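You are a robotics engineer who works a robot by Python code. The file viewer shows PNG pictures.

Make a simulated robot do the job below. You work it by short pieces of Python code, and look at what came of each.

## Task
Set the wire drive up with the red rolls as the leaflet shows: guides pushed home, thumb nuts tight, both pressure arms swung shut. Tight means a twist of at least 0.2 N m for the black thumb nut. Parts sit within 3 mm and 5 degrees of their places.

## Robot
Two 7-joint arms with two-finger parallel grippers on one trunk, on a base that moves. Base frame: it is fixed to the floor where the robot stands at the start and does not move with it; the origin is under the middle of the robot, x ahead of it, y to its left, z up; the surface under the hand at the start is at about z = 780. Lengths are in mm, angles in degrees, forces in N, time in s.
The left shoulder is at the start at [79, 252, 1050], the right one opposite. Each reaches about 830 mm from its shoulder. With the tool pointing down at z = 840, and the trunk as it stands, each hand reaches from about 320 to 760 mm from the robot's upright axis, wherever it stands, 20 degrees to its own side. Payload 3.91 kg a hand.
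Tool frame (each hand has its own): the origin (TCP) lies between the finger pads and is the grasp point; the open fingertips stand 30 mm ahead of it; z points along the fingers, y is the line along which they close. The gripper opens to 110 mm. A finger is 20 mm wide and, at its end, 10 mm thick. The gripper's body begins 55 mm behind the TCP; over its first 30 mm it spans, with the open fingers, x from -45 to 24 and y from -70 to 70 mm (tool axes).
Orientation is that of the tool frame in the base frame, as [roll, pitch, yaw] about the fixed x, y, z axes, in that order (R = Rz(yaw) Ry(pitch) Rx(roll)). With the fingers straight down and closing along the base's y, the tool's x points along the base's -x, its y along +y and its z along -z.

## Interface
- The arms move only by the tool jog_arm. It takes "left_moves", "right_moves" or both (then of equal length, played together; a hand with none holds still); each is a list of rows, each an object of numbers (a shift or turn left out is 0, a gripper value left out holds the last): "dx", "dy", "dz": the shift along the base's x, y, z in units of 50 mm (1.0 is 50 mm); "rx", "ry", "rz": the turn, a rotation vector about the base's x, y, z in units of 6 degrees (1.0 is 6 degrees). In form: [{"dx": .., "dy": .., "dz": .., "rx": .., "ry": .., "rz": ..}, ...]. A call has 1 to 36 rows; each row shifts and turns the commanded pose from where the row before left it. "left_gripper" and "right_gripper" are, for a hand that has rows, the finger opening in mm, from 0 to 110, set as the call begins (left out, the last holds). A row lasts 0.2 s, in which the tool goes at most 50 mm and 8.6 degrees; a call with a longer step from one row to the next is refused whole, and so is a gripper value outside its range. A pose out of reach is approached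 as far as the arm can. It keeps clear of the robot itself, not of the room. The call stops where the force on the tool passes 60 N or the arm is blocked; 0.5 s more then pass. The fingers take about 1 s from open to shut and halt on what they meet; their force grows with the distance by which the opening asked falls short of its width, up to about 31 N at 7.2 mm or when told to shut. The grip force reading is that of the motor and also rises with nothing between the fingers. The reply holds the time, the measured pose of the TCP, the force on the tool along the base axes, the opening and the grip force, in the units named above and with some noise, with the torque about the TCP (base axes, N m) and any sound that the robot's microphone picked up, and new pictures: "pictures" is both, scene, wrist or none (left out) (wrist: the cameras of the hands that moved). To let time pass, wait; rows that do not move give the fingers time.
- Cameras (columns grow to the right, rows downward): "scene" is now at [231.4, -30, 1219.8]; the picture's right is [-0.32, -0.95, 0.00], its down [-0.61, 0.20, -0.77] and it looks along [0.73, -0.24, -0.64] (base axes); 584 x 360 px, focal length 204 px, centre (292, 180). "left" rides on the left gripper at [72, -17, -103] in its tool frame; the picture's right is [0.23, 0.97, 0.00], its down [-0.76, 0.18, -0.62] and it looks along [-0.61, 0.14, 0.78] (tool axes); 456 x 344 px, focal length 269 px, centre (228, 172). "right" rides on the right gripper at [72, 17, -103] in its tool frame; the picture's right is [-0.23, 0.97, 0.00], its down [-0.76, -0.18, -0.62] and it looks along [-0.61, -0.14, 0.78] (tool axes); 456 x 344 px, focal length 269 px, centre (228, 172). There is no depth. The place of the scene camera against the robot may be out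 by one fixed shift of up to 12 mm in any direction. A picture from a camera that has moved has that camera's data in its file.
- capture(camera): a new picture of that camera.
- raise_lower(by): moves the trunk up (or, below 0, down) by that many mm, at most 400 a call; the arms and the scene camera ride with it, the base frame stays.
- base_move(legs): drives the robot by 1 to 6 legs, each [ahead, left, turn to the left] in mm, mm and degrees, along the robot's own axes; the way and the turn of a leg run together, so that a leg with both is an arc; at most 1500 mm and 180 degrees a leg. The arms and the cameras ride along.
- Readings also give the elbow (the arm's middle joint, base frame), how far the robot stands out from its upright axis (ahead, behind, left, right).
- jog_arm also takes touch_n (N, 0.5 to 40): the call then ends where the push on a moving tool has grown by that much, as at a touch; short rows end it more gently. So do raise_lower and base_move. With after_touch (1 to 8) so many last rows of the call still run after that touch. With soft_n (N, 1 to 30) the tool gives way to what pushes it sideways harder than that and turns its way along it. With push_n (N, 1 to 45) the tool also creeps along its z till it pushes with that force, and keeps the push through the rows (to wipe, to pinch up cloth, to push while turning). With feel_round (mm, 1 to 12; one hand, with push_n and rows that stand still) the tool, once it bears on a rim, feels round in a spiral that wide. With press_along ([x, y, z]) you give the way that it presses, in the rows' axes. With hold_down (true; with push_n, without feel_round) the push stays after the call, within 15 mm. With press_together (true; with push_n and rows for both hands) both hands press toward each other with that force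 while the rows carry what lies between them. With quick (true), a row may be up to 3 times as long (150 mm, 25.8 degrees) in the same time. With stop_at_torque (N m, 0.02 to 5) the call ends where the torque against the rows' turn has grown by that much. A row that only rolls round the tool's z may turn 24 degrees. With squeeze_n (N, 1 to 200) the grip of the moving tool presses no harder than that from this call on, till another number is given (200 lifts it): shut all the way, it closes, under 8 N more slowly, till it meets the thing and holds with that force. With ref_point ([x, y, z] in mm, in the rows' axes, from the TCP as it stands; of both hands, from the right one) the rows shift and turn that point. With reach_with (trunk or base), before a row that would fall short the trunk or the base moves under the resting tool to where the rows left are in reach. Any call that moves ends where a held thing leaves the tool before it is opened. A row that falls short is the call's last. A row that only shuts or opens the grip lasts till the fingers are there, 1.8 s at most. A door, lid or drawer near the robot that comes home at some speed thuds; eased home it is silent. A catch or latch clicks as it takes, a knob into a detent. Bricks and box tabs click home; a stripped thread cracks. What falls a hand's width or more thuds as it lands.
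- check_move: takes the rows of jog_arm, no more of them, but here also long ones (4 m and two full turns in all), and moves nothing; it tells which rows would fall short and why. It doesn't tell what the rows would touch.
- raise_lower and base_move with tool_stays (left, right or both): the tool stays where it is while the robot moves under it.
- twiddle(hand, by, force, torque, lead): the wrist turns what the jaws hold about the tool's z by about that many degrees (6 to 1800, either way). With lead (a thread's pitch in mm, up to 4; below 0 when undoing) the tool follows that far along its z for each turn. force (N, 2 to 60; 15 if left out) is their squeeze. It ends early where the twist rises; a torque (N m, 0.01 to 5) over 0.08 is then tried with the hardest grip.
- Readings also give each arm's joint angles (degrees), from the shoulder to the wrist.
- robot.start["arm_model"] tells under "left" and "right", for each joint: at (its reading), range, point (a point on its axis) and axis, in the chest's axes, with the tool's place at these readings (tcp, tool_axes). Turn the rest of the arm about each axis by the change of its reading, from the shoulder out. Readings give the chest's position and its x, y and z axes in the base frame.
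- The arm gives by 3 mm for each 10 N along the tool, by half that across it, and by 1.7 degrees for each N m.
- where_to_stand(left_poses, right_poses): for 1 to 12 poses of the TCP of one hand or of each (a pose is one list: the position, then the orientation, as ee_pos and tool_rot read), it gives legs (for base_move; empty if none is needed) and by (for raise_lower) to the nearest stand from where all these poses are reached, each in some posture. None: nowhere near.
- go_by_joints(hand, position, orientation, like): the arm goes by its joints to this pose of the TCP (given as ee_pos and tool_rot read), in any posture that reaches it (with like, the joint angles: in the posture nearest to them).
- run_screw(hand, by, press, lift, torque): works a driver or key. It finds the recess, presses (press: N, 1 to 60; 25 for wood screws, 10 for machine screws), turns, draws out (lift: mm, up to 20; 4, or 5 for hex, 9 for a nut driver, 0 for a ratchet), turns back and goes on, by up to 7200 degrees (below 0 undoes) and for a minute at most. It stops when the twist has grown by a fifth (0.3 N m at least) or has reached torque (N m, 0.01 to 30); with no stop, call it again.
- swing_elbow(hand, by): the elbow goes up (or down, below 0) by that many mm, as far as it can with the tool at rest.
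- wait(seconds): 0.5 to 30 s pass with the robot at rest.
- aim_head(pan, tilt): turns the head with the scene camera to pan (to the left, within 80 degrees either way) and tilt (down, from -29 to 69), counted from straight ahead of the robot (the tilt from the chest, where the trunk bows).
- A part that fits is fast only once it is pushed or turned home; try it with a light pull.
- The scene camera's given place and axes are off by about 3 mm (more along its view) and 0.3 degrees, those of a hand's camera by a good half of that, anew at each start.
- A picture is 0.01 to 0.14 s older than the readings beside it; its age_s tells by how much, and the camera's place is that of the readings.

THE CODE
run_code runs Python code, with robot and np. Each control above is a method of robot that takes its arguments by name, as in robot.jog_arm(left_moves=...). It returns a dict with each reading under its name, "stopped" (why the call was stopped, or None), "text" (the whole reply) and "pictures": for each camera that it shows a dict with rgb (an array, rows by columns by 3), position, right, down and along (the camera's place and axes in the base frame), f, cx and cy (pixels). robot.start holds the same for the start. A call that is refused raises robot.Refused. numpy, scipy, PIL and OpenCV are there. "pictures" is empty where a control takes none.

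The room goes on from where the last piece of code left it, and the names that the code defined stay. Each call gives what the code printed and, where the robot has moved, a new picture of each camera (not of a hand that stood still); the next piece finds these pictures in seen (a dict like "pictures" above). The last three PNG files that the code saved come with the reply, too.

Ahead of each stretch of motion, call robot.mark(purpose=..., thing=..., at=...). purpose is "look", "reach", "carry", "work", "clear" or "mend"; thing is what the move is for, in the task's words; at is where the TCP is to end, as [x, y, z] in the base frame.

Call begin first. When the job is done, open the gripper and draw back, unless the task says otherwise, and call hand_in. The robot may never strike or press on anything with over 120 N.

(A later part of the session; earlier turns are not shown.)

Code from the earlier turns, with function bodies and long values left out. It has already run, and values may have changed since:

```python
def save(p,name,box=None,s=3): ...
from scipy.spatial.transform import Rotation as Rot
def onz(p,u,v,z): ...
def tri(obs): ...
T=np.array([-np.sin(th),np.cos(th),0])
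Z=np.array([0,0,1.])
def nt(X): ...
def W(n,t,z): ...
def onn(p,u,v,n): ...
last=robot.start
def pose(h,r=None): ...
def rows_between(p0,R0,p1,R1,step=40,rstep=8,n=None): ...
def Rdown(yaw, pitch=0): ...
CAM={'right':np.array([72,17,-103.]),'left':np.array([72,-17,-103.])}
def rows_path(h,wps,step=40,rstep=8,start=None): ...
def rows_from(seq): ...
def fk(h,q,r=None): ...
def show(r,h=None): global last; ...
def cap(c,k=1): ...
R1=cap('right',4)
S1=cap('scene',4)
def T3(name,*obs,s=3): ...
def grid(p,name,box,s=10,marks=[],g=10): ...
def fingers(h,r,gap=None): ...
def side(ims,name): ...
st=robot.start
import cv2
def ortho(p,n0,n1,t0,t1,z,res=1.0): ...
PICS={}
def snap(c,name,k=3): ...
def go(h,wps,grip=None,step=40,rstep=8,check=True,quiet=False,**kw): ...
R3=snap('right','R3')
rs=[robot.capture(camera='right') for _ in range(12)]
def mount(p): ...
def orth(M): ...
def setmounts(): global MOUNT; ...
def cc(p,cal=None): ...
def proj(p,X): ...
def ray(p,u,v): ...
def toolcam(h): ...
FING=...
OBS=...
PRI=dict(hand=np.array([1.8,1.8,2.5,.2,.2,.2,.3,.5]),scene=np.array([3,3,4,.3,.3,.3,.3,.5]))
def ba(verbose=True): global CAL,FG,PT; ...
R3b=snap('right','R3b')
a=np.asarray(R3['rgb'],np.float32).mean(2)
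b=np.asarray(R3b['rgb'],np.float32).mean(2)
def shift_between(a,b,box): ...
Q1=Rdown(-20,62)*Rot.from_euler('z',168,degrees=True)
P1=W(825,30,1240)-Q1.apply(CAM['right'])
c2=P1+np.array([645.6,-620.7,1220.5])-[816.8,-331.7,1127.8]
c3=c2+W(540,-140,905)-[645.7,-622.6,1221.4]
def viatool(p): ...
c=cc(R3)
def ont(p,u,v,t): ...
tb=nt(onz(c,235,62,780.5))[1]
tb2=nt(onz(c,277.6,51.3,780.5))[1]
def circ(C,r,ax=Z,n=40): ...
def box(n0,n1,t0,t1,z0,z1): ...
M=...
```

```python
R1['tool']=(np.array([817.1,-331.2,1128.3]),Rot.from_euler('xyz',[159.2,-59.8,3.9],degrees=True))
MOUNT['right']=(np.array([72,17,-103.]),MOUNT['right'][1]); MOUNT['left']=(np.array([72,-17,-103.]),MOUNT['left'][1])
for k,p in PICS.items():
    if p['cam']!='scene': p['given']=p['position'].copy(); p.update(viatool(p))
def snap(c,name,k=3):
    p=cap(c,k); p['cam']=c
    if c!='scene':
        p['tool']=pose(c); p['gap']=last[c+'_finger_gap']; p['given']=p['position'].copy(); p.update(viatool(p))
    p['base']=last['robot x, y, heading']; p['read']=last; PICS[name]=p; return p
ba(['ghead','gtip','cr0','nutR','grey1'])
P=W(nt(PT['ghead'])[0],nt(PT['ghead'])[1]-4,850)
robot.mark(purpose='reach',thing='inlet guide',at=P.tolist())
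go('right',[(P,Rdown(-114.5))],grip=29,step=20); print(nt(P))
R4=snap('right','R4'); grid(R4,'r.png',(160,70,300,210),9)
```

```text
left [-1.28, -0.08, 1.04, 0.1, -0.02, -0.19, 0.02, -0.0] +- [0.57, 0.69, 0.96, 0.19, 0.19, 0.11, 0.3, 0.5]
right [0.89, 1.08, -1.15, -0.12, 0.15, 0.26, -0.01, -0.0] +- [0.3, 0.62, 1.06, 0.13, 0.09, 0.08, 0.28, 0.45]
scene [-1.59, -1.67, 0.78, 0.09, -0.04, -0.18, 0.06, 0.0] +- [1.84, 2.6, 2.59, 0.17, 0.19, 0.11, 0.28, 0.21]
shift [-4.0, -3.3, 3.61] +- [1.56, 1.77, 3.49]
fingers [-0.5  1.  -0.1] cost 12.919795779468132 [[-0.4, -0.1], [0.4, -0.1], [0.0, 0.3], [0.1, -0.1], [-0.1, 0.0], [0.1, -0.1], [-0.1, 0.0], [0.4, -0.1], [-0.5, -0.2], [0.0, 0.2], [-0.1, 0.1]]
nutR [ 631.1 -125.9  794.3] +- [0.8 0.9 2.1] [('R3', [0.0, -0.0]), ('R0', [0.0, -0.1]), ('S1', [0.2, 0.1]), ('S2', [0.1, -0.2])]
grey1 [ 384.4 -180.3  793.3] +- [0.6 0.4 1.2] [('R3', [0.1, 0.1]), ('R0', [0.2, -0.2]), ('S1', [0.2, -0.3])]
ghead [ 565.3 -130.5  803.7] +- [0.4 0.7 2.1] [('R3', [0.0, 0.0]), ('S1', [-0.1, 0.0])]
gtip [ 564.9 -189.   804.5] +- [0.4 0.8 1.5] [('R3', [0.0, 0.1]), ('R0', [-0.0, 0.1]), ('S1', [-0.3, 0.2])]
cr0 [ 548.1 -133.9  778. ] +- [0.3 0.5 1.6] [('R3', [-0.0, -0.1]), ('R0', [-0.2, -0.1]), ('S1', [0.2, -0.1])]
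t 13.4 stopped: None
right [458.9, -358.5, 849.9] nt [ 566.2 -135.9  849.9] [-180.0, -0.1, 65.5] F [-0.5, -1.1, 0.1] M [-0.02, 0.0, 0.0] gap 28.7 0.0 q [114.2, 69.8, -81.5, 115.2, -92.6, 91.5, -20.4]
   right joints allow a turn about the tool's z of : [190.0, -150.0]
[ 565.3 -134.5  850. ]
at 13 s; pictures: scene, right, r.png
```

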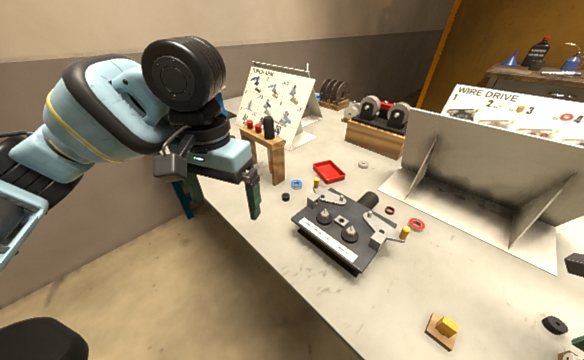

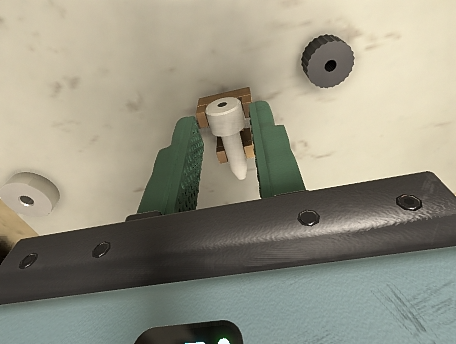

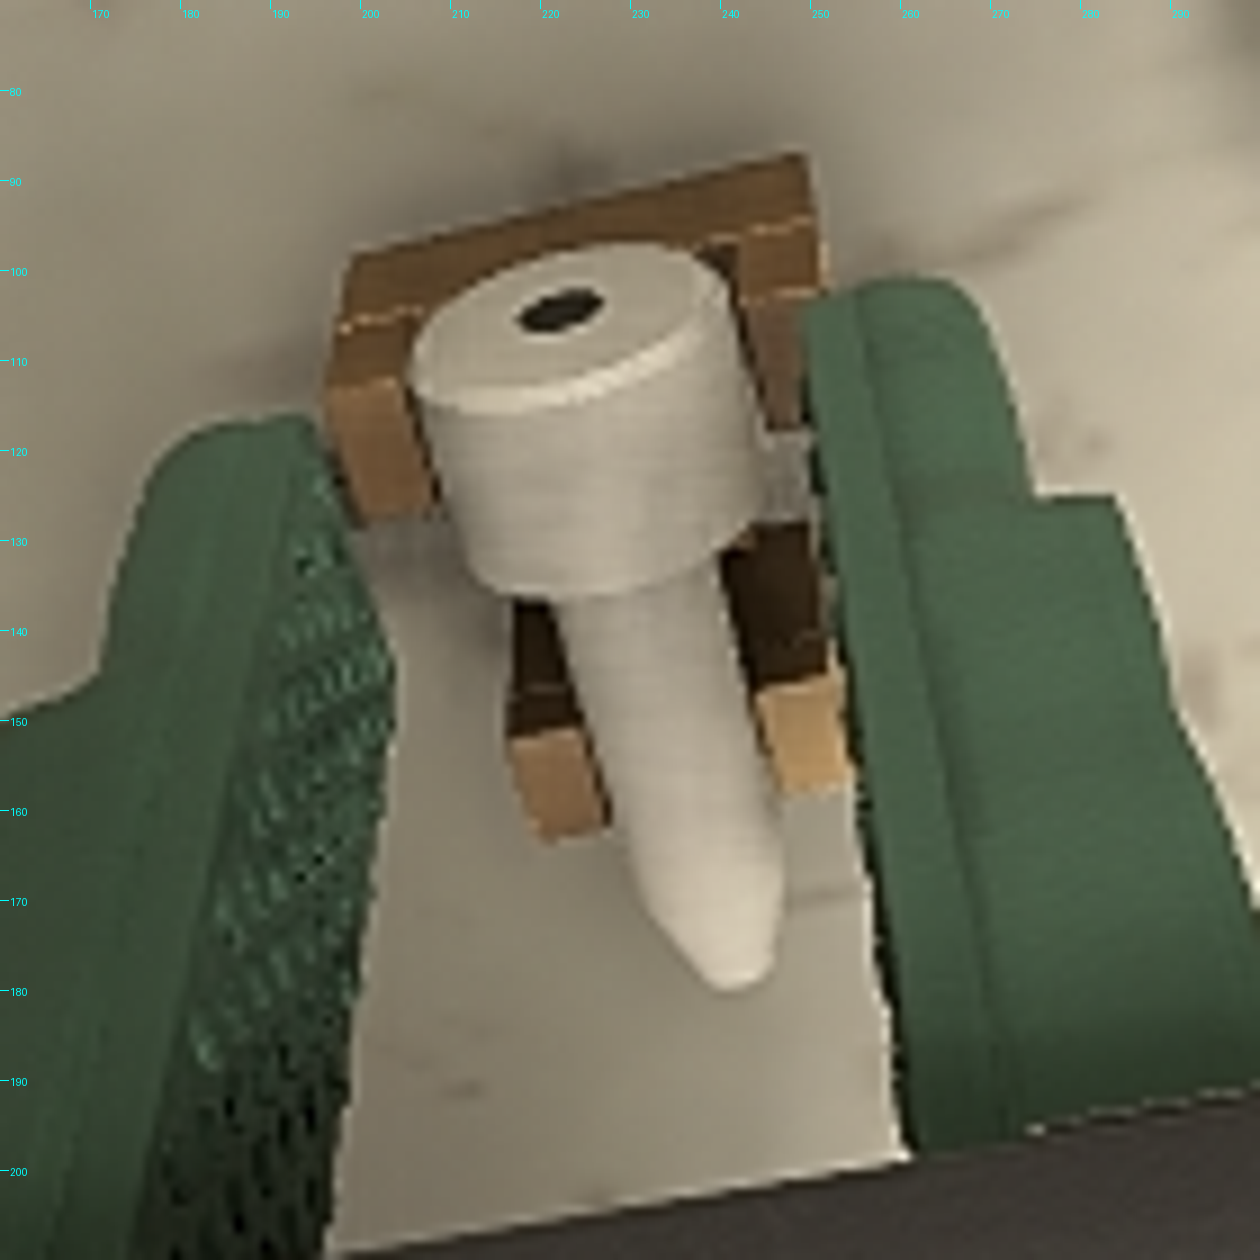

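```python
def add(n,k,u,v): OBS.setdefault(n,[]); OBS[n]=[o for o in OBS[n] if o[0]!=k]+[(k,u,v)]
g=lambda x,y:(160+x/9,70+y/9)
add('ghead','R4',*g(560,310)); add('cr0','R4',*g(350,255)); add('gtip','R4',*g(735,972)); add('gtip','R3',268.6,130.5)
add('cr1','R4',*g(806,152)); add('cr1','R3',277.6,51.3)
add('ck0','R4',*g(324,388)); add('ck0','R3',235.8,70.8)
add('ck1','R4',*g(510,738)); add('ck1','R3',249.8,106)
add('ck2','R4',*g(757,688)); add('ck2','R3',273,101.2)
def darkspot(p,u,v,r=7,frac=.5):
    a=np.asarray(p['rgb'],float).mean(2); x0,y0=max(0,int(u-r)),max(0,int(v-r)); w=a[y0:y0+2*r+1,x0:x0+2*r+1]
    bg=np.median(np.r_[w[0],w[-1],w[:,0],w[:,-1]]); m=np.clip((bg-w)/(bg-w.min())-frac*.6,0,frac*.8); yy,xx=np.mgrid[:w.shape[0],:w.shape[1]]
    return x0+.5+(m*xx).sum()/m.sum(),y0+.5+(m*yy).sum()/m.sum()
print(darkspot(R3,347,29.5,8),darkspot(R4,330.5,66,9))
add('nutR','R3',*darkspot(R3,347,29.5,8)); add('nutR','R4',*darkspot(R4,330.5,66,9))
FING+=[('right',28.7,1,-1,*g(308,415)),('right',28.7,-1,-1,*g(397,668)),('right',28.7,1,1,*g(803,302))]
ba(['ghead','gtip','cr0','cr1','ck0','ck1','ck2','nutR','grey1'])
```

```text
(np.float64(346.8398653257731), np.float64(29.742281118573118)) (np.float64(330.5653899926305), np.float64(65.81889657514928))
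left [-1.28, -0.08, 0.97, 0.09, -0.03, -0.19, 0.02, -0.0] +- [0.57, 0.68, 0.84, 0.19, 0.19, 0.11, 0.3, 0.5]
right [0.67, 1.12, -1.13, -0.13, 0.21, 0.3, -0.11, -0.17] +- [0.23, 0.55, 0.89, 0.09, 0.07, 0.07, 0.28, 0.43]
scene [-1.39, -1.7, 0.74, 0.09, -0.04, -0.16, 0.07, -0.0] +- [1.79, 2.61, 2.59, 0.17, 0.18, 0.1, 0.28, 0.2]
shift [-4.12, -2.81, 3.82] +- [1.43, 1.56, 3.47]
fingers [-0.5  1.  -0.1] cost 16.36271611412084 [[-0.3, -0.1], [0.5, -0.1], [0.0, 0.3], [0.1, -0.2], [-0.0, 0.0], [0.1, -0.1], [-0.1, 0.0], [0.4, -0.0], [-0.4, -0.3], [0.0, 0.2], [-0.1, 0.1], [-0.1, -0.2], [-0.2, 0.2], [-0.0, 0.2]]
nutR [ 631.7 -126.2  793.5] +- [0.4 0.6 1.4] [('R0', [-0.1, -0.2]), ('S1', [0.2, 0.2]), ('S2', [0.1, -0.2]), ('R3', [0.3, -0.1]), ('R4', [-0.2, -0.0])]
grey1 [ 384.2 -180.3  793. ] +- [0.5 0.3 1.1] [('R3', [0.1, 0.1]), ('R0', [0.3, -0.2]), ('S1', [0.2, -0.3])]
ghead [ 565.4 -130.7  803.1] +- [0.3 0.5 1.4] [('R3', [0.1, 0.1]), ('S1', [-0.1, 0.0]), ('R4', [-0.1, -0.1])]
gtip [ 565.3 -189.4  803.6] +- [0.3 0.5 1.1] [('R0', [-0.1, 0.0]), ('S1', [-0.4, 0.2]), ('R4', [-0.3, -0.1]), ('R3', [0.4, 0.3])]
cr0 [ 548.  -133.8  778.1] +- [0.3 0.3 1.2] [('R3', [-0.3, -0.2]), ('R0', [-0.2, -0.0]), ('S1', [0.1, -0.1]), ('R4', [0.2, 0.1])]
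cr1 [ 583.3 -134.1  777.3] +- [0.4 0.9 2.8] [('R4', [-0.0, -0.0]), ('R3', [0.0, 0.0])]
ck0 [ 548.1 -133.3  801.7] +- [0.6 0.6 2. ] [('R4', [0.1, 0.1]), ('R3', [-0.1, -0.1])]
ck1 [ 553.4 -163.1  803.4] +- [0.7 0.9 2. ] [('R4', [-0.2, -0.1]), ('R3', [0.2, 0.1])]
ck2 [ 572.4 -164.1  801.9] +- [0.6 1.1 2.1] [('R4', [-0.1, -0.1]), ('R3', [0.1, 0.1])]
at 13 s; pictures: none, as the robot has not moved
```

```python
c=cc(R4)
print([nt(ont(c,*g(x,y),-133.9)) for x,y in [(350,255),(340,328),(324,388),(806,152),(812,217),(818,289),(742,303),(395,376)]])
CMD={'left':pose('left',st),'right':(c3+W(565.3,-134.5,850)-np.array([433.3,-349.0,902.3]),pose('right')[1])}
print(nt(CMD['right'][0]))
def apply_rows(pq,rows):
    p,Q=pq; p=p.copy()
    for w in rows:
        p=p+50*np.array([w.get(k,0) for k in('dx','dy','dz')]); Q=Rot.from_rotvec(6*np.array([w.get(k,0) for k in('rx','ry','rz')]),degrees=True)*Q
    return p,Q
def jog(moves,check=True,**kw):
    a={h+'_moves':r for h,r in moves.items()}
    if check:
        c=robot.check_move(**a)['text']
        if not c.startswith('every'): raise Exception(c)
    r=show(robot.jog_arm(**a,**kw),list(moves)[0] if len(moves)==1 else None)
    for h,rows in moves.items():
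        CMD[h]=apply_rows(CMD[h],rows); e=pose(h)[0]-CMD[h][0]
        if r['stopped'] or any(k in kw for k in('push_n','soft_n')) or np.linalg.norm(e)>8: CMD[h]=pose(h)
        else: print('  err nt',nt(e))
    return r
def go(h,wps,grip=None,step=40,rstep=8,check=True,still=0,**kw):
    rows=rows_path(h,wps,step,rstep,CMD[h])+[dict(dx=0)]*still
    if grip is not None: kw[h+'_gripper']=grip
    return jog({h:rows},check,**kw)
P=W(565.5,-134.7,827)
robot.mark(purpose='reach',thing='inlet guide',at=W(565.5,-134.7,831).tolist())
Q=Rdown(-114.5)
rows=rows_path('right',[(P+Z*8,Q)],8,8,CMD['right'])+rows_between(P+Z*8,Q,P,Q,1)
jog({'right':rows},touch_n=2.5)
R5=snap('right','R5'); grid(cc(R5),'r.png',(160,70,300,210),9,[PT['ghead'],PT['gtip'],PT['cr0'],PT['cr1']])
```

```text
[array([ 547.7, -133.9,  777.5]), array([ 548.1, -133.9,  790.7]), array([ 547.7, -133.9,  800.2]), array([ 583.3, -133.9,  777.8]), array([ 582.9, -133.9,  789.9]), array([ 582.5, -133.9,  801.8]), array([ 577.3, -133.9,  801.4]), array([ 552.9, -133.9,  800.8])]
[ 565.5 -135.7  850.3]
t 15.4 stopped: stopped in row 6 (right hand): the force on the tool changed by as much as was asked; the commanded pose now lies on the row's line, as far along as the tool got
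right [460.4, -357.8, 834.2] nt [ 567.3 -134.7  834.2] [179.9, -0.1, 65.5] F [-0.7, -0.4, -1.1] M [-0.01, 0.02, 0.03] gap 28.7 0.0 q [112.4, 69.6, -82.1, 114.8, -94.3, 89.7, -20.5]
   right joints allow a turn about the tool's z of : [190.0, -150.0]
   stopped in row 6 (right hand) : the force on the tool changed by as much as was asked; the commanded pose now lies on the row's line, as far along as the tool got
at 15 s; pictures: scene, right, r.png
```

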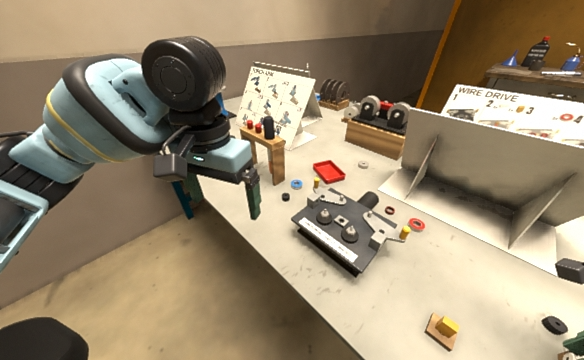

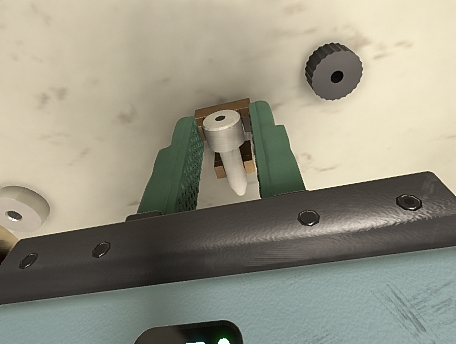

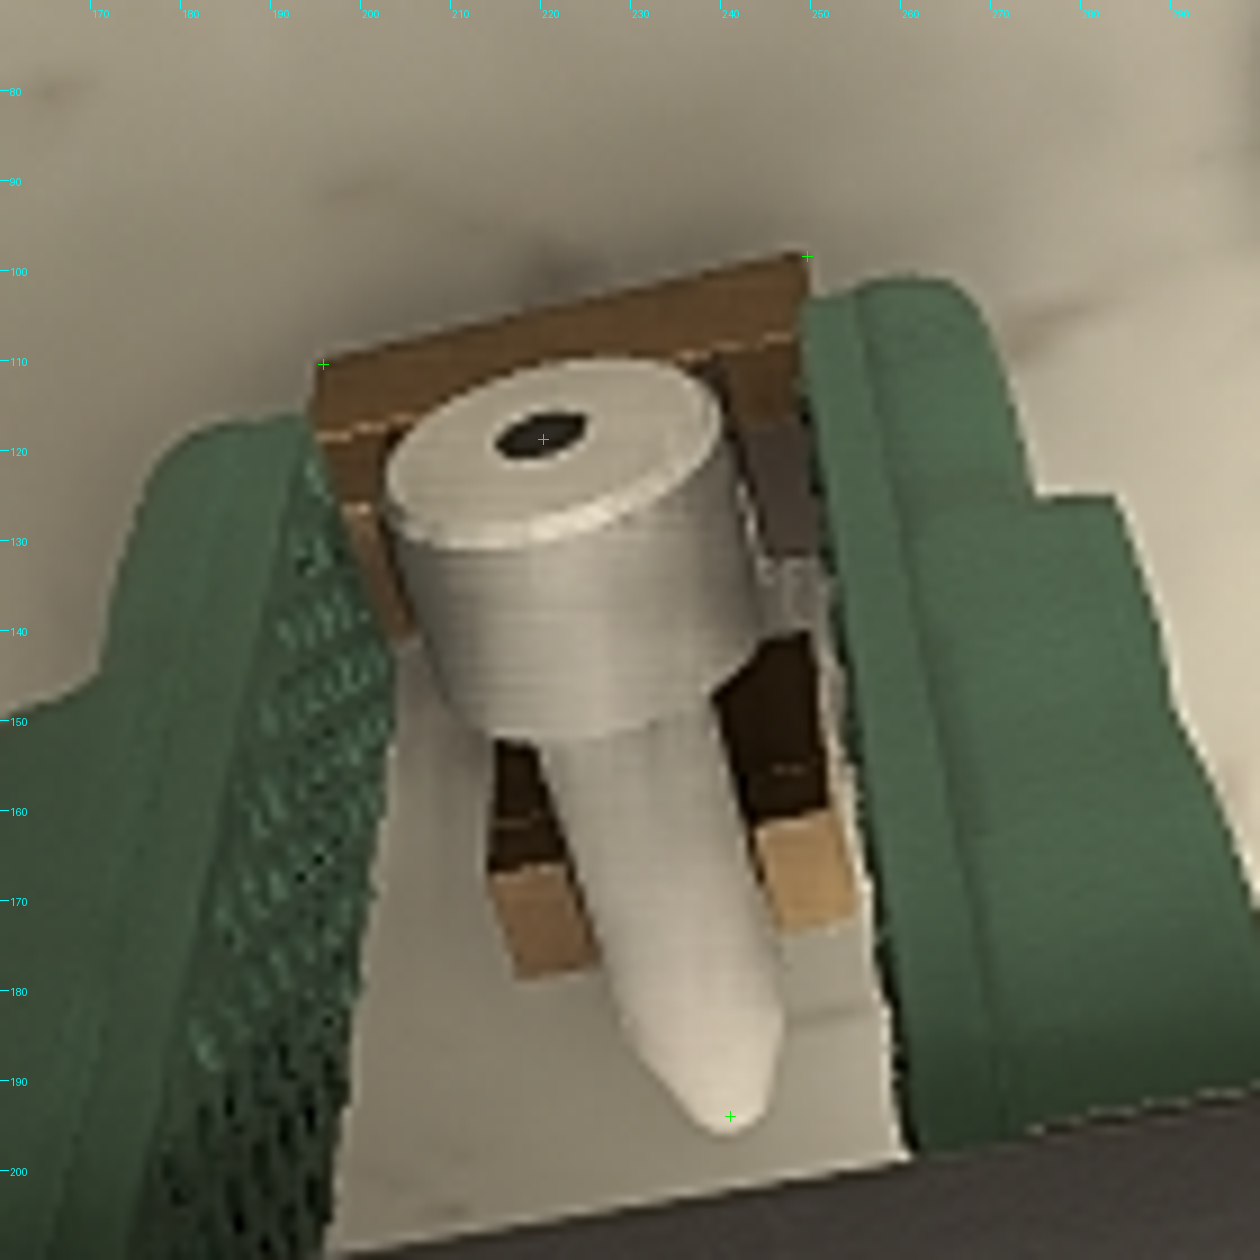

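```python
add('ghead','R5',*g(541,436)); add('cr0','R5',*g(318,362)); add('cr1','R5',*g(805,250)); add('gtip','R5',*g(731,1116)); add('ck1','R5',*g(488,877)); add('ck2','R5',*g(753,824))
add('nutR','R5',*darkspot(R5,337,76.5,10))
ba(['ghead','gtip','cr0','cr1','ck0','ck1','ck2','nutR','grey1'])
c=cc(R5); tb=nt(PT['cr0'])[1]
print([nt(ont(c,*g(x,y),tb)) for x,y in [(318,362),(335,436),(360,506),(805,250),(770,339),(765,425)]])
print(last['text'])
```

```text
left [-1.3, -0.0, 1.0, 0.11, -0.02, -0.18, 0.02, -0.0] +- [0.57, 0.69, 0.84, 0.19, 0.19, 0.11, 0.3, 0.5]
right [0.73, 1.33, -1.1, -0.06, 0.19, 0.27, -0.07, -0.17] +- [0.22, 0.54, 0.88, 0.08, 0.07, 0.07, 0.27, 0.42]
scene [-1.21, -1.68, 0.69, 0.11, -0.07, -0.15, 0.06, 0.01] +- [1.78, 2.61, 2.59, 0.17, 0.18, 0.1, 0.28, 0.2]
shift [-4.53, -2.59, 3.9] +- [1.42, 1.56, 3.48]
fingers [-0.5  1.  -0.2] cost 19.832353957863127 [[-0.3, -0.1], [0.5, -0.1], [0.0, 0.3], [0.1, -0.2], [-0.0, 0.0], [0.1, -0.1], [-0.1, 0.0], [0.4, -0.0], [-0.4, -0.3], [0.0, 0.2], [-0.1, 0.1], [-0.1, -0.3], [-0.2, 0.2], [-0.1, 0.2]]
nutR [ 631.9 -126.4  792.7] +- [0.3 0.6 1.3] [('R0', [-0.1, -0.2]), ('S1', [0.2, 0.2]), ('S2', [0.0, -0.1]), ('R3', [0.3, -0.1]), ('R4', [-0.1, -0.3]), ('R5', [-0.1, 0.3])]
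grey1 [ 384.1 -180.4  792.8] +- [0.5 0.3 1.1] [('R3', [0.1, 0.1]), ('R0', [0.3, -0.2]), ('S1', [0.2, -0.3])]
ghead [ 565.4 -130.7  802.9] +- [0.3 0.4 1.2] [('R3', [0.0, 0.1]), ('S1', [-0.1, 0.1]), ('R4', [-0.2, -0.2]), ('R5', [0.1, 0.2])]
gtip [ 565.4 -189.5  803.4] +- [0.3 0.5 1. ] [('R0', [-0.1, 0.1]), ('S1', [-0.3, 0.2]), ('R4', [-0.3, -0.2]), ('R3', [0.5, 0.3]), ('R5', [-0.1, -0.0])]
cr0 [ 547.8 -133.7  777.9] +- [0.3 0.3 1.1] [('R3', [-0.5, -0.2]), ('R0', [-0.1, -0.0]), ('S1', [0.1, -0.1]), ('R4', [-0.1, -0.0]), ('R5', [0.4, 0.2])]
cr1 [ 583.3 -134.3  776.2] +- [0.4 0.8 2.3] [('R4', [-0.1, -0.3]), ('R3', [-0.2, -0.0]), ('R5', [0.2, 0.3])]
ck0 [ 548.1 -133.2  801.8] +- [0.6 0.6 1.9] [('R4', [0.0, 0.0]), ('R3', [-0.0, -0.0])]
ck1 [ 553.3 -163.1  803.2] +- [0.6 0.7 1.6] [('R4', [-0.3, -0.2]), ('R3', [0.1, 0.1]), ('R5', [0.2, 0.1])]
ck2 [ 572.3 -164.2  801.5] +- [0.5 0.8 1.7] [('R4', [-0.2, -0.2]), ('R3', [0.0, 0.1]), ('R5', [0.2, 0.1])]
[array([ 547.5, -133.7,  777.6]), array([ 549.9, -133.7,  790.1]), array([ 552.5, -133.7,  800.9]), array([ 583.2, -133.7,  777.1]), array([ 580. , -133.7,  789.8]), array([ 579. , -133.7,  801.7])]
time_s: 15.4
left_ee_pos: [435.3, 233.2, 990.1]
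left_tool_rot: [180.0, 0.0, -179.9]
left_contact_force: [-0.2, 0.6, 0.7]
left_ft_torque: [0.02, 0.01, -0.01]
left_finger_gap: 109.8
left_grasp_force: 0.1
left_joint angles: [117.9, 48.6, -59.3, 118.4, 100.4, -115.2, 71.4]
left_elbow: [320.4, 487.0, 1040.1]
right_ee_pos: [460.4, -357.8, 834.2]
right_tool_rot: [179.9, -0.1, 65.5]
right_contact_force: [-0.7, -0.4, -1.1]
right_ft_torque: [-0.01, 0.02, 0.03]
right_finger_gap: 28.7
right_grasp_force: 0.0
right_joint angles: [112.4, 69.6, -82.1, 114.8, -94.3, 89.7, -20.5]
right_elbow: [223.2, -554.3, 1027.6]
right joints allow a turn about the tool's z of: [190.0, -150.0]
trunk travel left (down, up): [-312.0, 202.0]
robot x, y, heading: [-0.8, -1.1, -0.1]
stands out: [530.0, 314.0, 560.0, 623.0]
chest position: [62.4, 0.8, 1061.7]
chest axes: [[0.8391, 0.0, -0.544], [0.0, 1.0, 0.0], [0.544, 0.0, 0.8391]]
head pan, tilt: [20.1, 38.0]
stopped in row 6 (right hand): the force on the tool changed by as much as was asked; the commanded pose now lies on the row's line, as far along as the tool got
at 15 s; pictures: none, as the robot has not moved
```

```python
def rel(h,dn=0,dt=0,dz=0,n=1,still=2,rz=0,**kw):
    d=W(dn,dt,dz)/50/n
    return jog({h:[dict(dx=d[0],dy=d[1],dz=d[2],rz=rz/6/n)]*n+[dict(dx=0)]*still},False,**kw)
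rel('right',-1.5,0,-3,2,3)
R6=snap('right','R6'); grid(cc(R6),'r.png',(160,70,300,210),9,[PT['ghead'],PT['gtip'],PT['cr0'],PT['cr1']])
```

```text
t 16.4 stopped: None
right [460.1, -357.7, 834.3] nt [ 567.  -134.7  834.3] [179.6, 0.0, 65.4] F [0.8, -0.9, 7.6] M [-0.03, 0.1, 0.03] gap 28.1 0.0 q [112.3, 69.6, -82.0, 114.9, -94.4, 89.6, -20.4]
   left_mean force : [-0.25, -0.42, 0.16]
   right_mean force : [2.04, -1.97, 8.24]
   right joints allow a turn about the tool's z of : [190.0, -150.0]
  err nt [ 1.2 -0.   3.1]
at 16 s; pictures: scene, r.png
```

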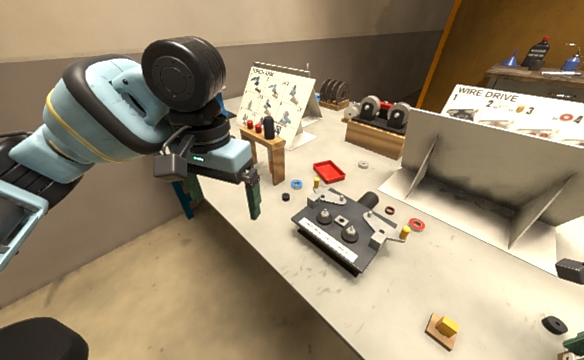

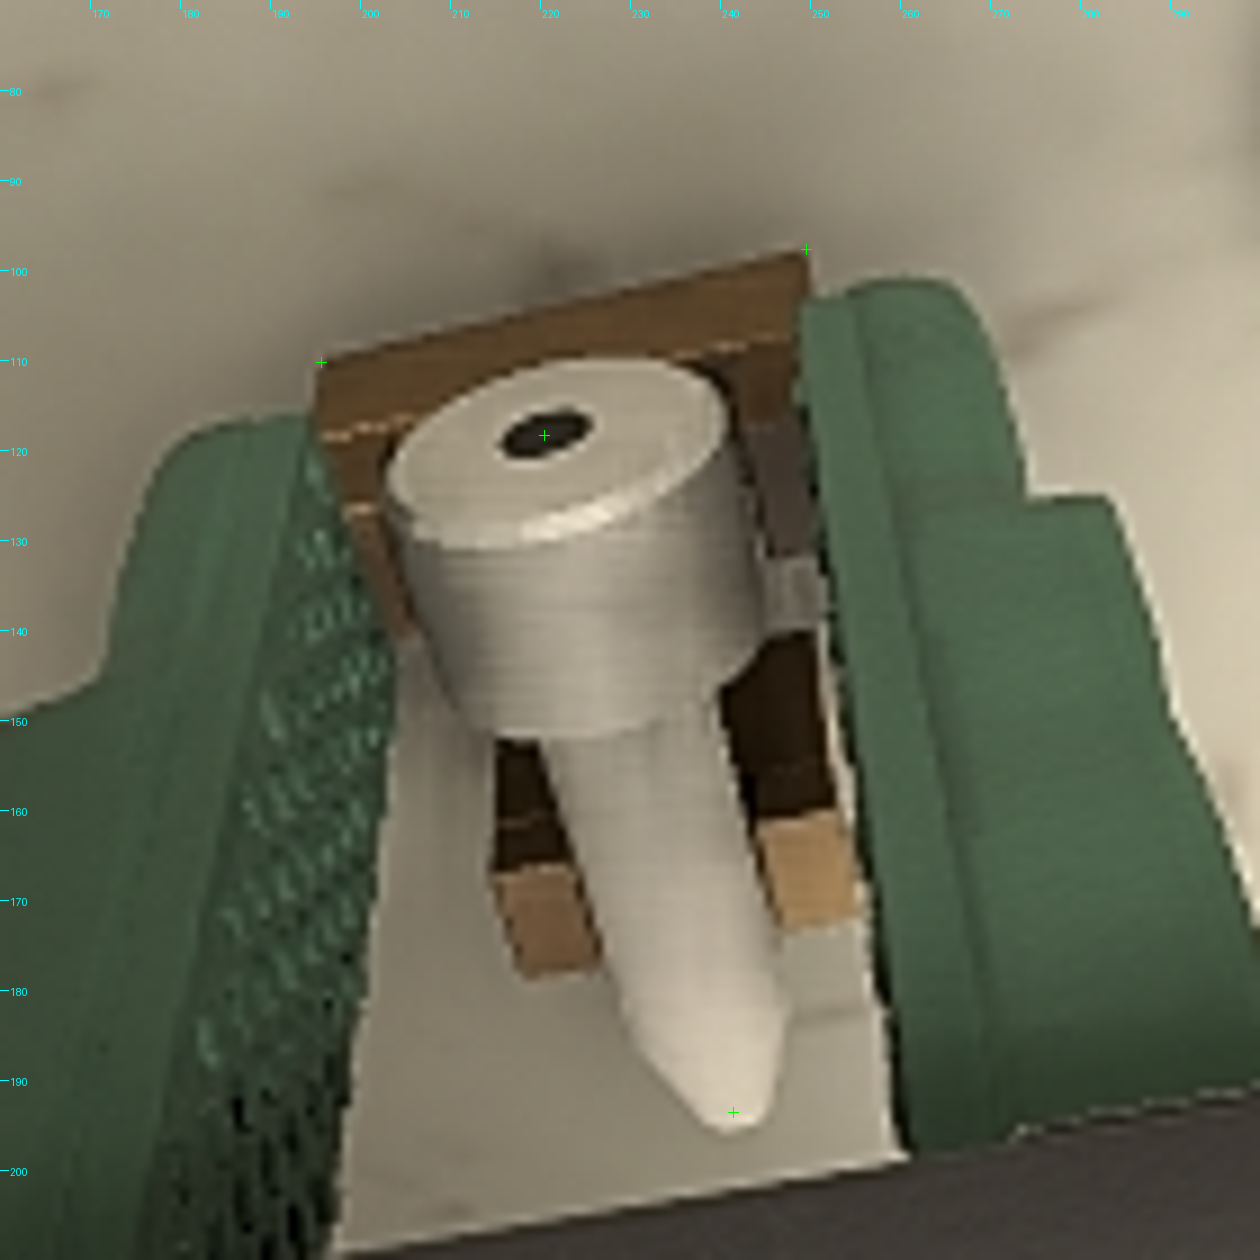

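```python
robot.mark(purpose='reach',thing='inlet guide',at=W(565.5,-131.7,834.8).tolist())
rel('right',-0.5,3,3.7,1,0)
jog({'right':[dict(dx=0)]},False,right_gripper=0,squeeze_n=10)
R7=snap('right','R7'); grid(cc(R7),'r.png',(160,70,300,210),9,[PT['ghead'],PT['gtip'],PT['cr0'],PT['cr1']])
```

```text
t 17.0 stopped: None
right [460.0, -353.8, 833.4] nt [ 565.3 -131.2  833.4] [179.9, 0.0, 65.4] F [0.3, 0.5, 0.6] M [0.03, -0.01, 0.0] gap 28.9 0.0 q [112.3, 69.3, -82.0, 115.3, -94.4, 89.8, -19.7]
   right joints allow a turn about the tool's z of : [190.0, -150.0]
  err nt [-0.   0.5 -1.5]
t 18.0 stopped: None
right [459.6, -354.9, 833.8] nt [ 565.4 -132.4  833.8] [179.6, 0.0, 65.3] F [1.6, -0.7, 1.3] M [-0.02, -0.04, 0.01] gap 21.1 8.6 q [112.3, 69.2, -82.0, 115.4, -94.6, 89.8, -19.5]
   left_mean force : [0.09, 0.09, -0.16]
   right_mean force : [1.24, -0.59, 0.06]
   right joints allow a turn about the tool's z of : [190.0, -150.0]
  err nt [ 0.1 -0.7 -1.1]
at 18 s; pictures: scene, right, r.png
```

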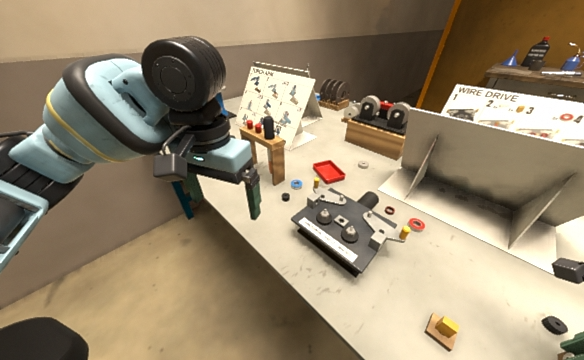

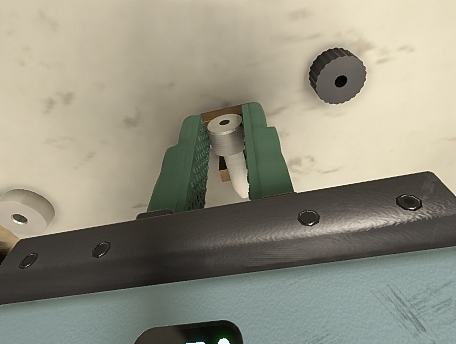

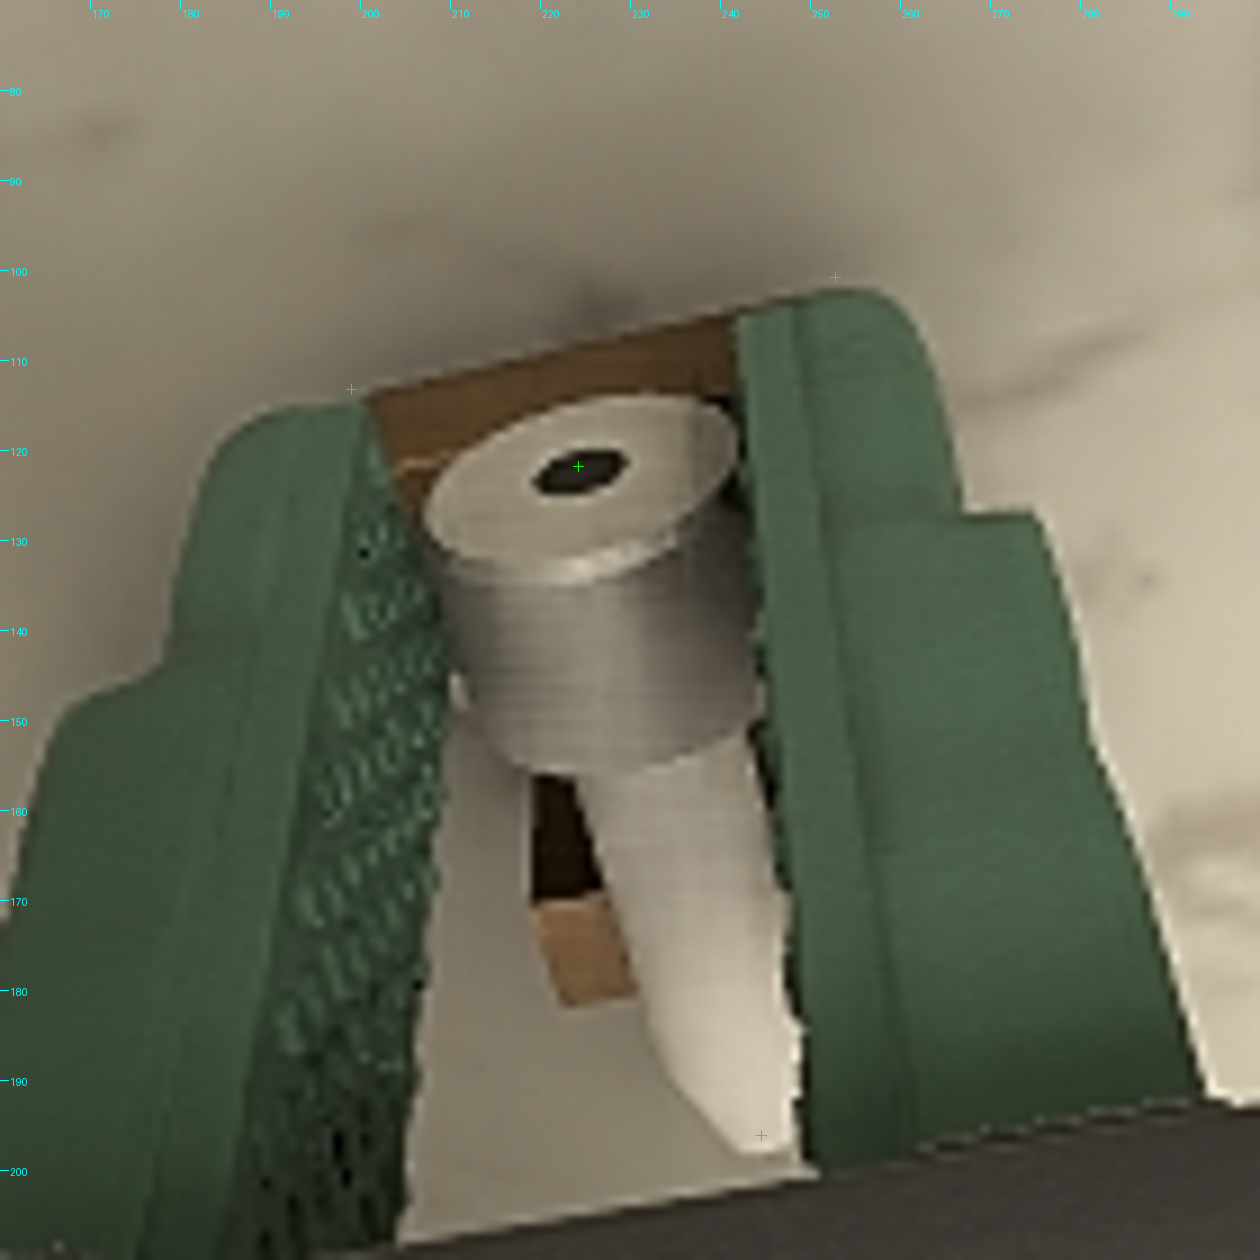

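```python
robot.mark(purpose='work',thing='inlet guide',at=W(565.4,-122.5,834.5).tolist())
rel('right',0,9.2,0,3,2)
R8=snap('right','R8'); grid(cc(R8),'r.png',(160,70,300,210),9,[PT['ghead'],PT['gtip'],PT['cr0'],PT['cr1'],PT['ck1']])
```

```text
t 19.1 stopped: None
right [463.6, -346.0, 833.5] nt [ 565.3 -122.6  833.5] [179.7, 0.1, 65.5] F [0.1, -0.2, 0.0] M [-0.02, 0.05, 0.0] gap 21.1 8.7 q [112.3, 67.8, -81.8, 114.8, -94.6, 90.1, -18.7]
   left_mean force : [0.0, 0.26, 0.07]
   right_mean force : [-0.06, 0.44, -0.13]
   right joints allow a turn about the tool's z of : [190.0, -150.0]
  err nt [ 0.  -0.1 -1.4]
at 19 s; pictures: scene, right, r.png
```

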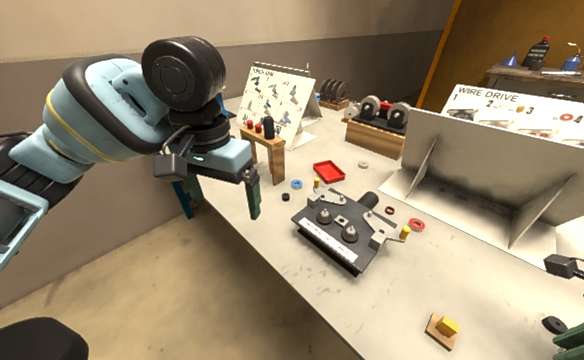

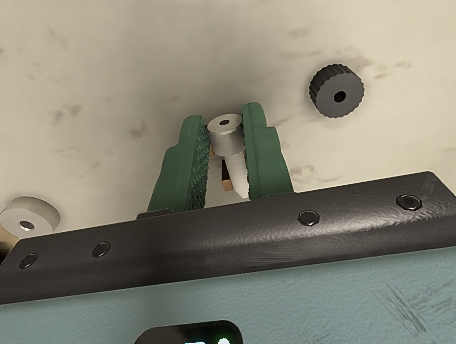

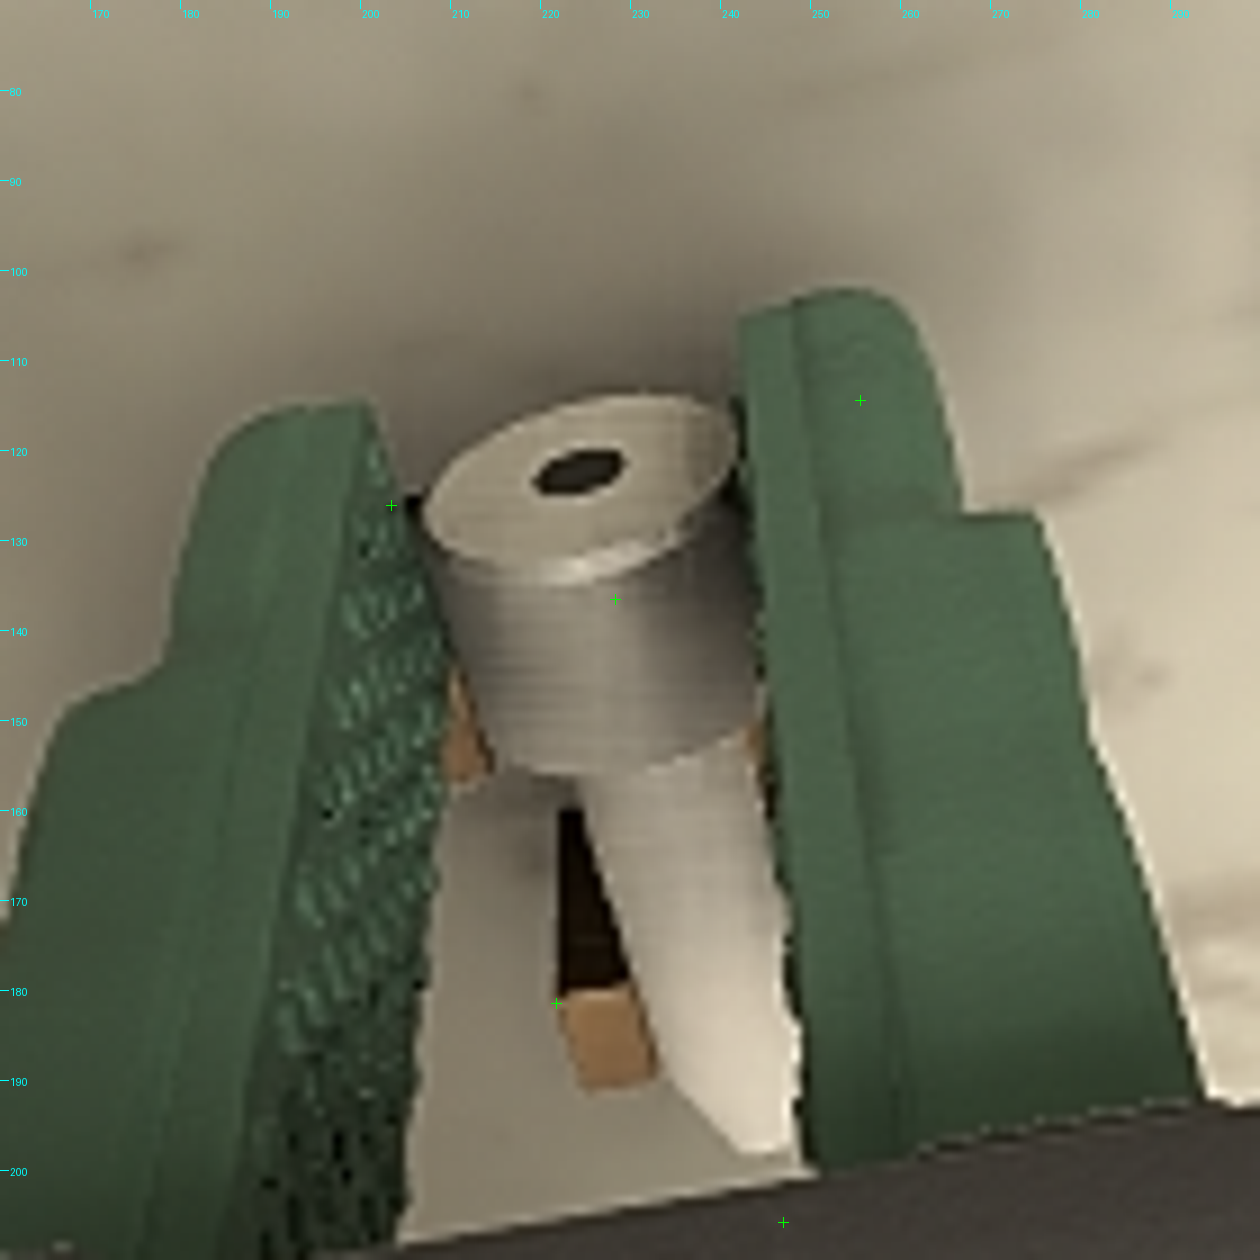

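```python
def grip(h,w,sq=None,still=1):
    kw={h+'_gripper':w}
    if sq: kw['squeeze_n']=sq
    return jog({h:[dict(dx=0)]*still},False,**kw)
robot.mark(purpose='reach',thing='inlet guide',at=W(565.4,-121,826).tolist())
grip('right',28)
p_,Q=CMD['right']
r=go('right',[(p_+W(0,1.5,0),Q),(p_+W(0,1.5,-8),Q)],step=2.7,check=False,touch_n=4)
if not r['stopped']: grip('right',0,200)
R9=snap('right','R9'); grid(cc(R9),'r.png',(160,70,300,210),9,[PT['cr0'],PT['cr1'],PT['ck1']])
```

```text
t 19.7 stopped: None
right [463.5, -345.9, 833.5] nt [ 565.2 -122.5  833.5] [179.7, 0.1, 65.5] F [-0.4, 0.8, -0.8] M [0.01, 0.03, -0.03] gap 28.3 0.1 q [112.3, 67.8, -81.8, 114.8, -94.6, 90.0, -18.6]
   left_mean force : [0.05, 0.23, 0.14]
   right_mean force : [0.18, 0.31, 0.51]
   right joints allow a turn about the tool's z of : [190.0, -150.0]
  err nt [-0.1 -0.1 -1.4]
t 20.9 stopped: None
right [464.3, -343.5, 827.5] nt [ 564.9 -120.   827.5] [179.7, 0.1, 65.5] F [0.9, 0.5, -0.3] M [-0.01, -0.02, 0.01] gap 28.3 0.1 q [111.4, 67.4, -82.2, 114.6, -95.4, 89.2, -18.5]
   right joints allow a turn about the tool's z of : [190.0, -150.0]
  err nt [-0.4  0.9  0.6]
t 21.5 stopped: None
right [464.3, -343.5, 827.3] nt [ 564.9 -120.   827.3] [179.7, 0.2, 65.5] F [-0.6, 0.2, 0.3] M [-0.02, -0.03, 0.0] gap 20.7 30.8 q [111.4, 67.4, -82.2, 114.5, -95.5, 89.2, -18.5]
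   left_mean force : [0.05, -0.04, 0.06]
   right_mean force : [-0.15, -0.07, -0.06]
   right joints allow a turn about the tool's z of : [190.0, -150.0]
  err nt [-0.4  0.9  0.4]
at 22 s; pictures: scene, right, r.png
```

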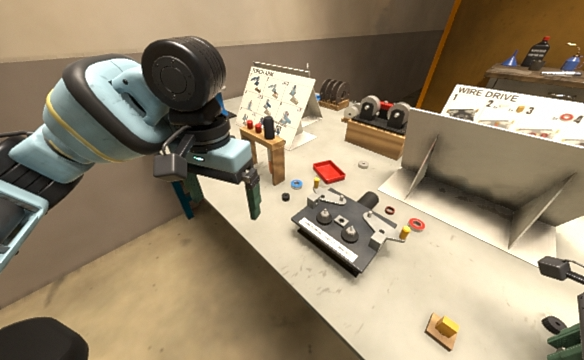

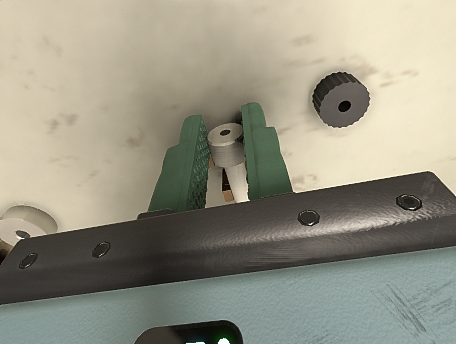

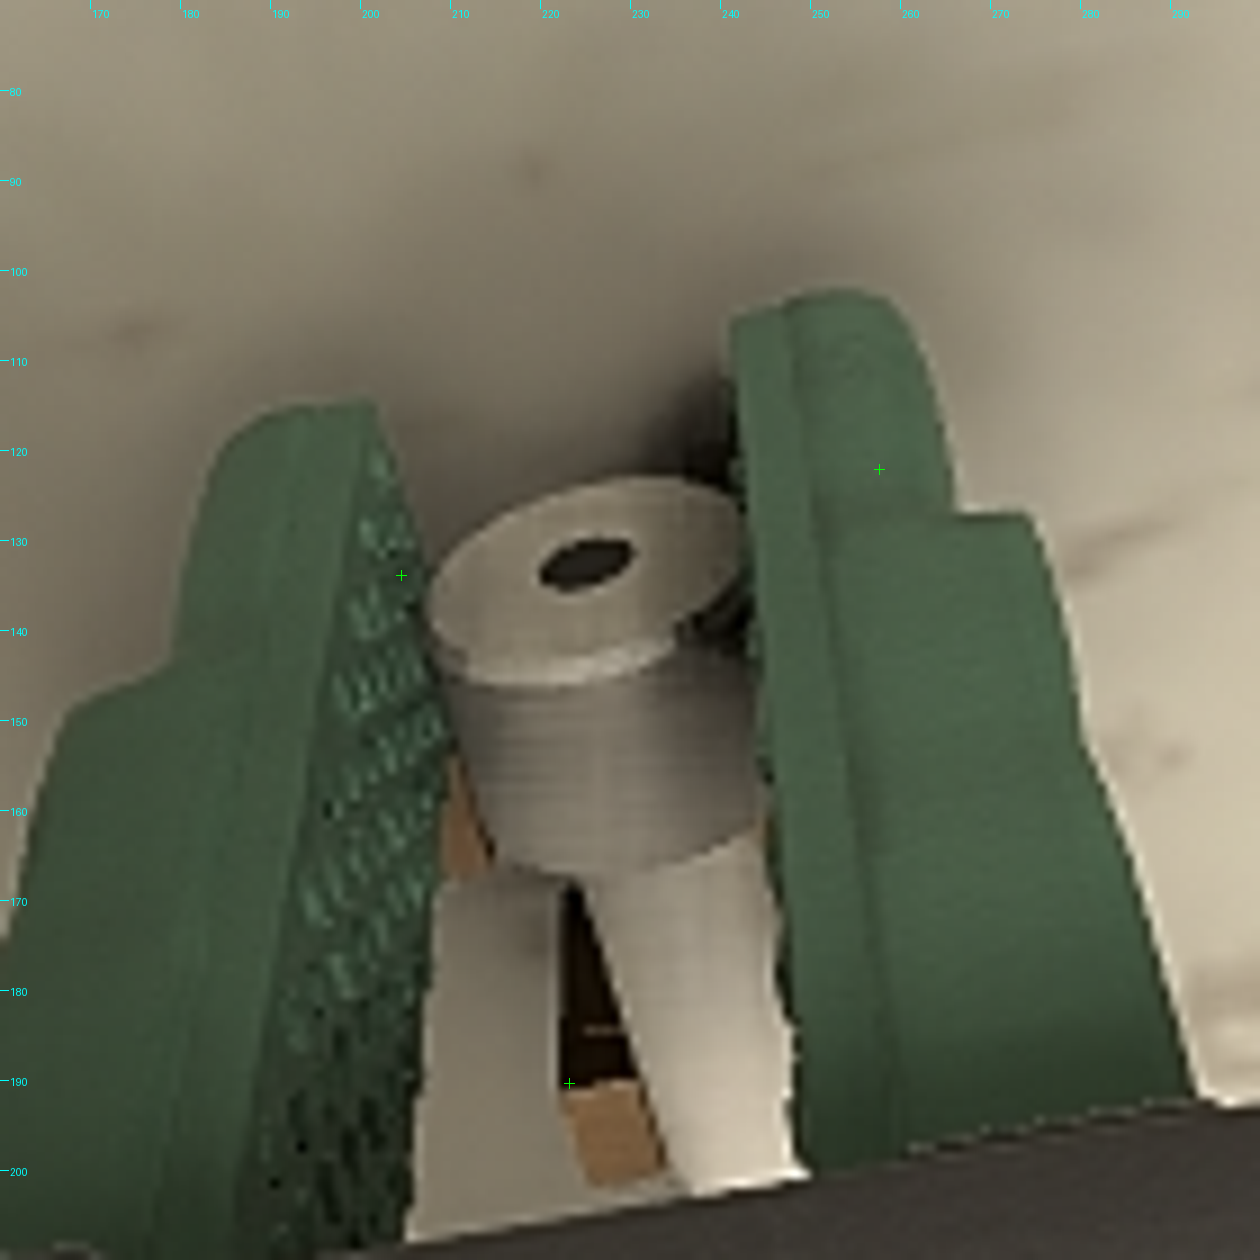

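```python
def go2(wl,wr,step=40,rstep=8,**kw):
    a=rows_path('left',wl,step,rstep,CMD['left']); b=rows_path('right',wr,step,rstep,CMD['right']); n=max(len(a),len(b))
    if len(wl)==1: a=rows_between(*CMD['left'],wl[0][0],wl[0][1] or CMD['left'][1],n=n)
    if len(wr)==1: b=rows_between(*CMD['right'],wr[0][0],wr[0][1] or CMD['right'][1],n=n)
    z=dict(dx=0)
    return jog({'left':a+[z]*(n-len(a)),'right':b+[z]*(n-len(b))},**kw)
p_,Q=CMD['right']
Pr=np.array([440,-150,960.])
robot.mark(purpose='carry',thing='inlet guide',at=Pr.tolist())
go2([(np.array([400,430,1020.]),None)],[(p_+Z*10,Q),(p_+Z*35,Q),(p_+[-5,30,85],Q),(Pr,Rdown(-114.5+17))])
snap('left','L1'); snap('right','R10')
robot.mark(purpose='carry',thing='inlet guide',at=(W(70,200,0)+Rot.from_euler('z',-17,degrees=True).apply(Pr)).tolist())
def resync():
    for h in CMD: CMD[h]=pose(h)
show(robot.base_move(legs=[[123,173.5,-17]])); resync()
print(last['robot x, y, heading'])
S3=snap('scene','S3'); L2=snap('left','L2'); R11=snap('right','R11')
save(S3,'s.png'); save(L2,'l.png')
```

```text
t 23.8 stopped: None
left [400.1, 428.7, 1019.7] nt [ 186.3  556.  1019.7] [-179.9, 0.0, 180.0] F [-0.4, 0.1, 0.3] M [0.02, 0.0, 0.02] gap 109.8 0.2 q [131.2, 79.7, -70.2, 114.0, 103.8, -114.6, 37.6]
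right [437.5, -149.1, 965.5] nt [459.9  45.8 965.5] [-179.9, 0.0, 82.3] F [-0.3, -0.4, -0.2] M [0.01, 0.02, -0.03] gap 20.7 31.2 q [129.9, 39.3, -79.3, 116.7, -78.0, 100.9, -3.2]
   left joints allow a turn about the tool's z of : [210.0, -130.0]
   right joints allow a turn about the tool's z of : [180.0, -170.0]
  err nt [ 0.6 -1.1 -0.3]
  err nt [-2.6 -0.2  5.5]
t 26.2 stopped: None
left [660.5, 435.8, 1019.2] nt [ 420.3  670.5 1019.2] [180.0, 0.0, 162.1] F [0.3, -0.1, 0.0] M [-0.02, 0.03, 0.0] gap 109.8 0.0 q [131.2, 79.7, -70.2, 114.1, 103.7, -114.7, 37.8]
right [517.9, -126.2, 963.7] nt [523.6  99.9 963.7] [-179.9, 0.0, 64.5] F [-0.8, 0.0, -0.4] M [-0.03, -0.04, 0.02] gap 20.7 31.1 q [129.8, 39.2, -79.3, 116.7, -78.2, 100.9, -3.2]
[147.5, 153.6, -18.1]
at 26 s; pictures: scene, right, left, s.png, l.png
```

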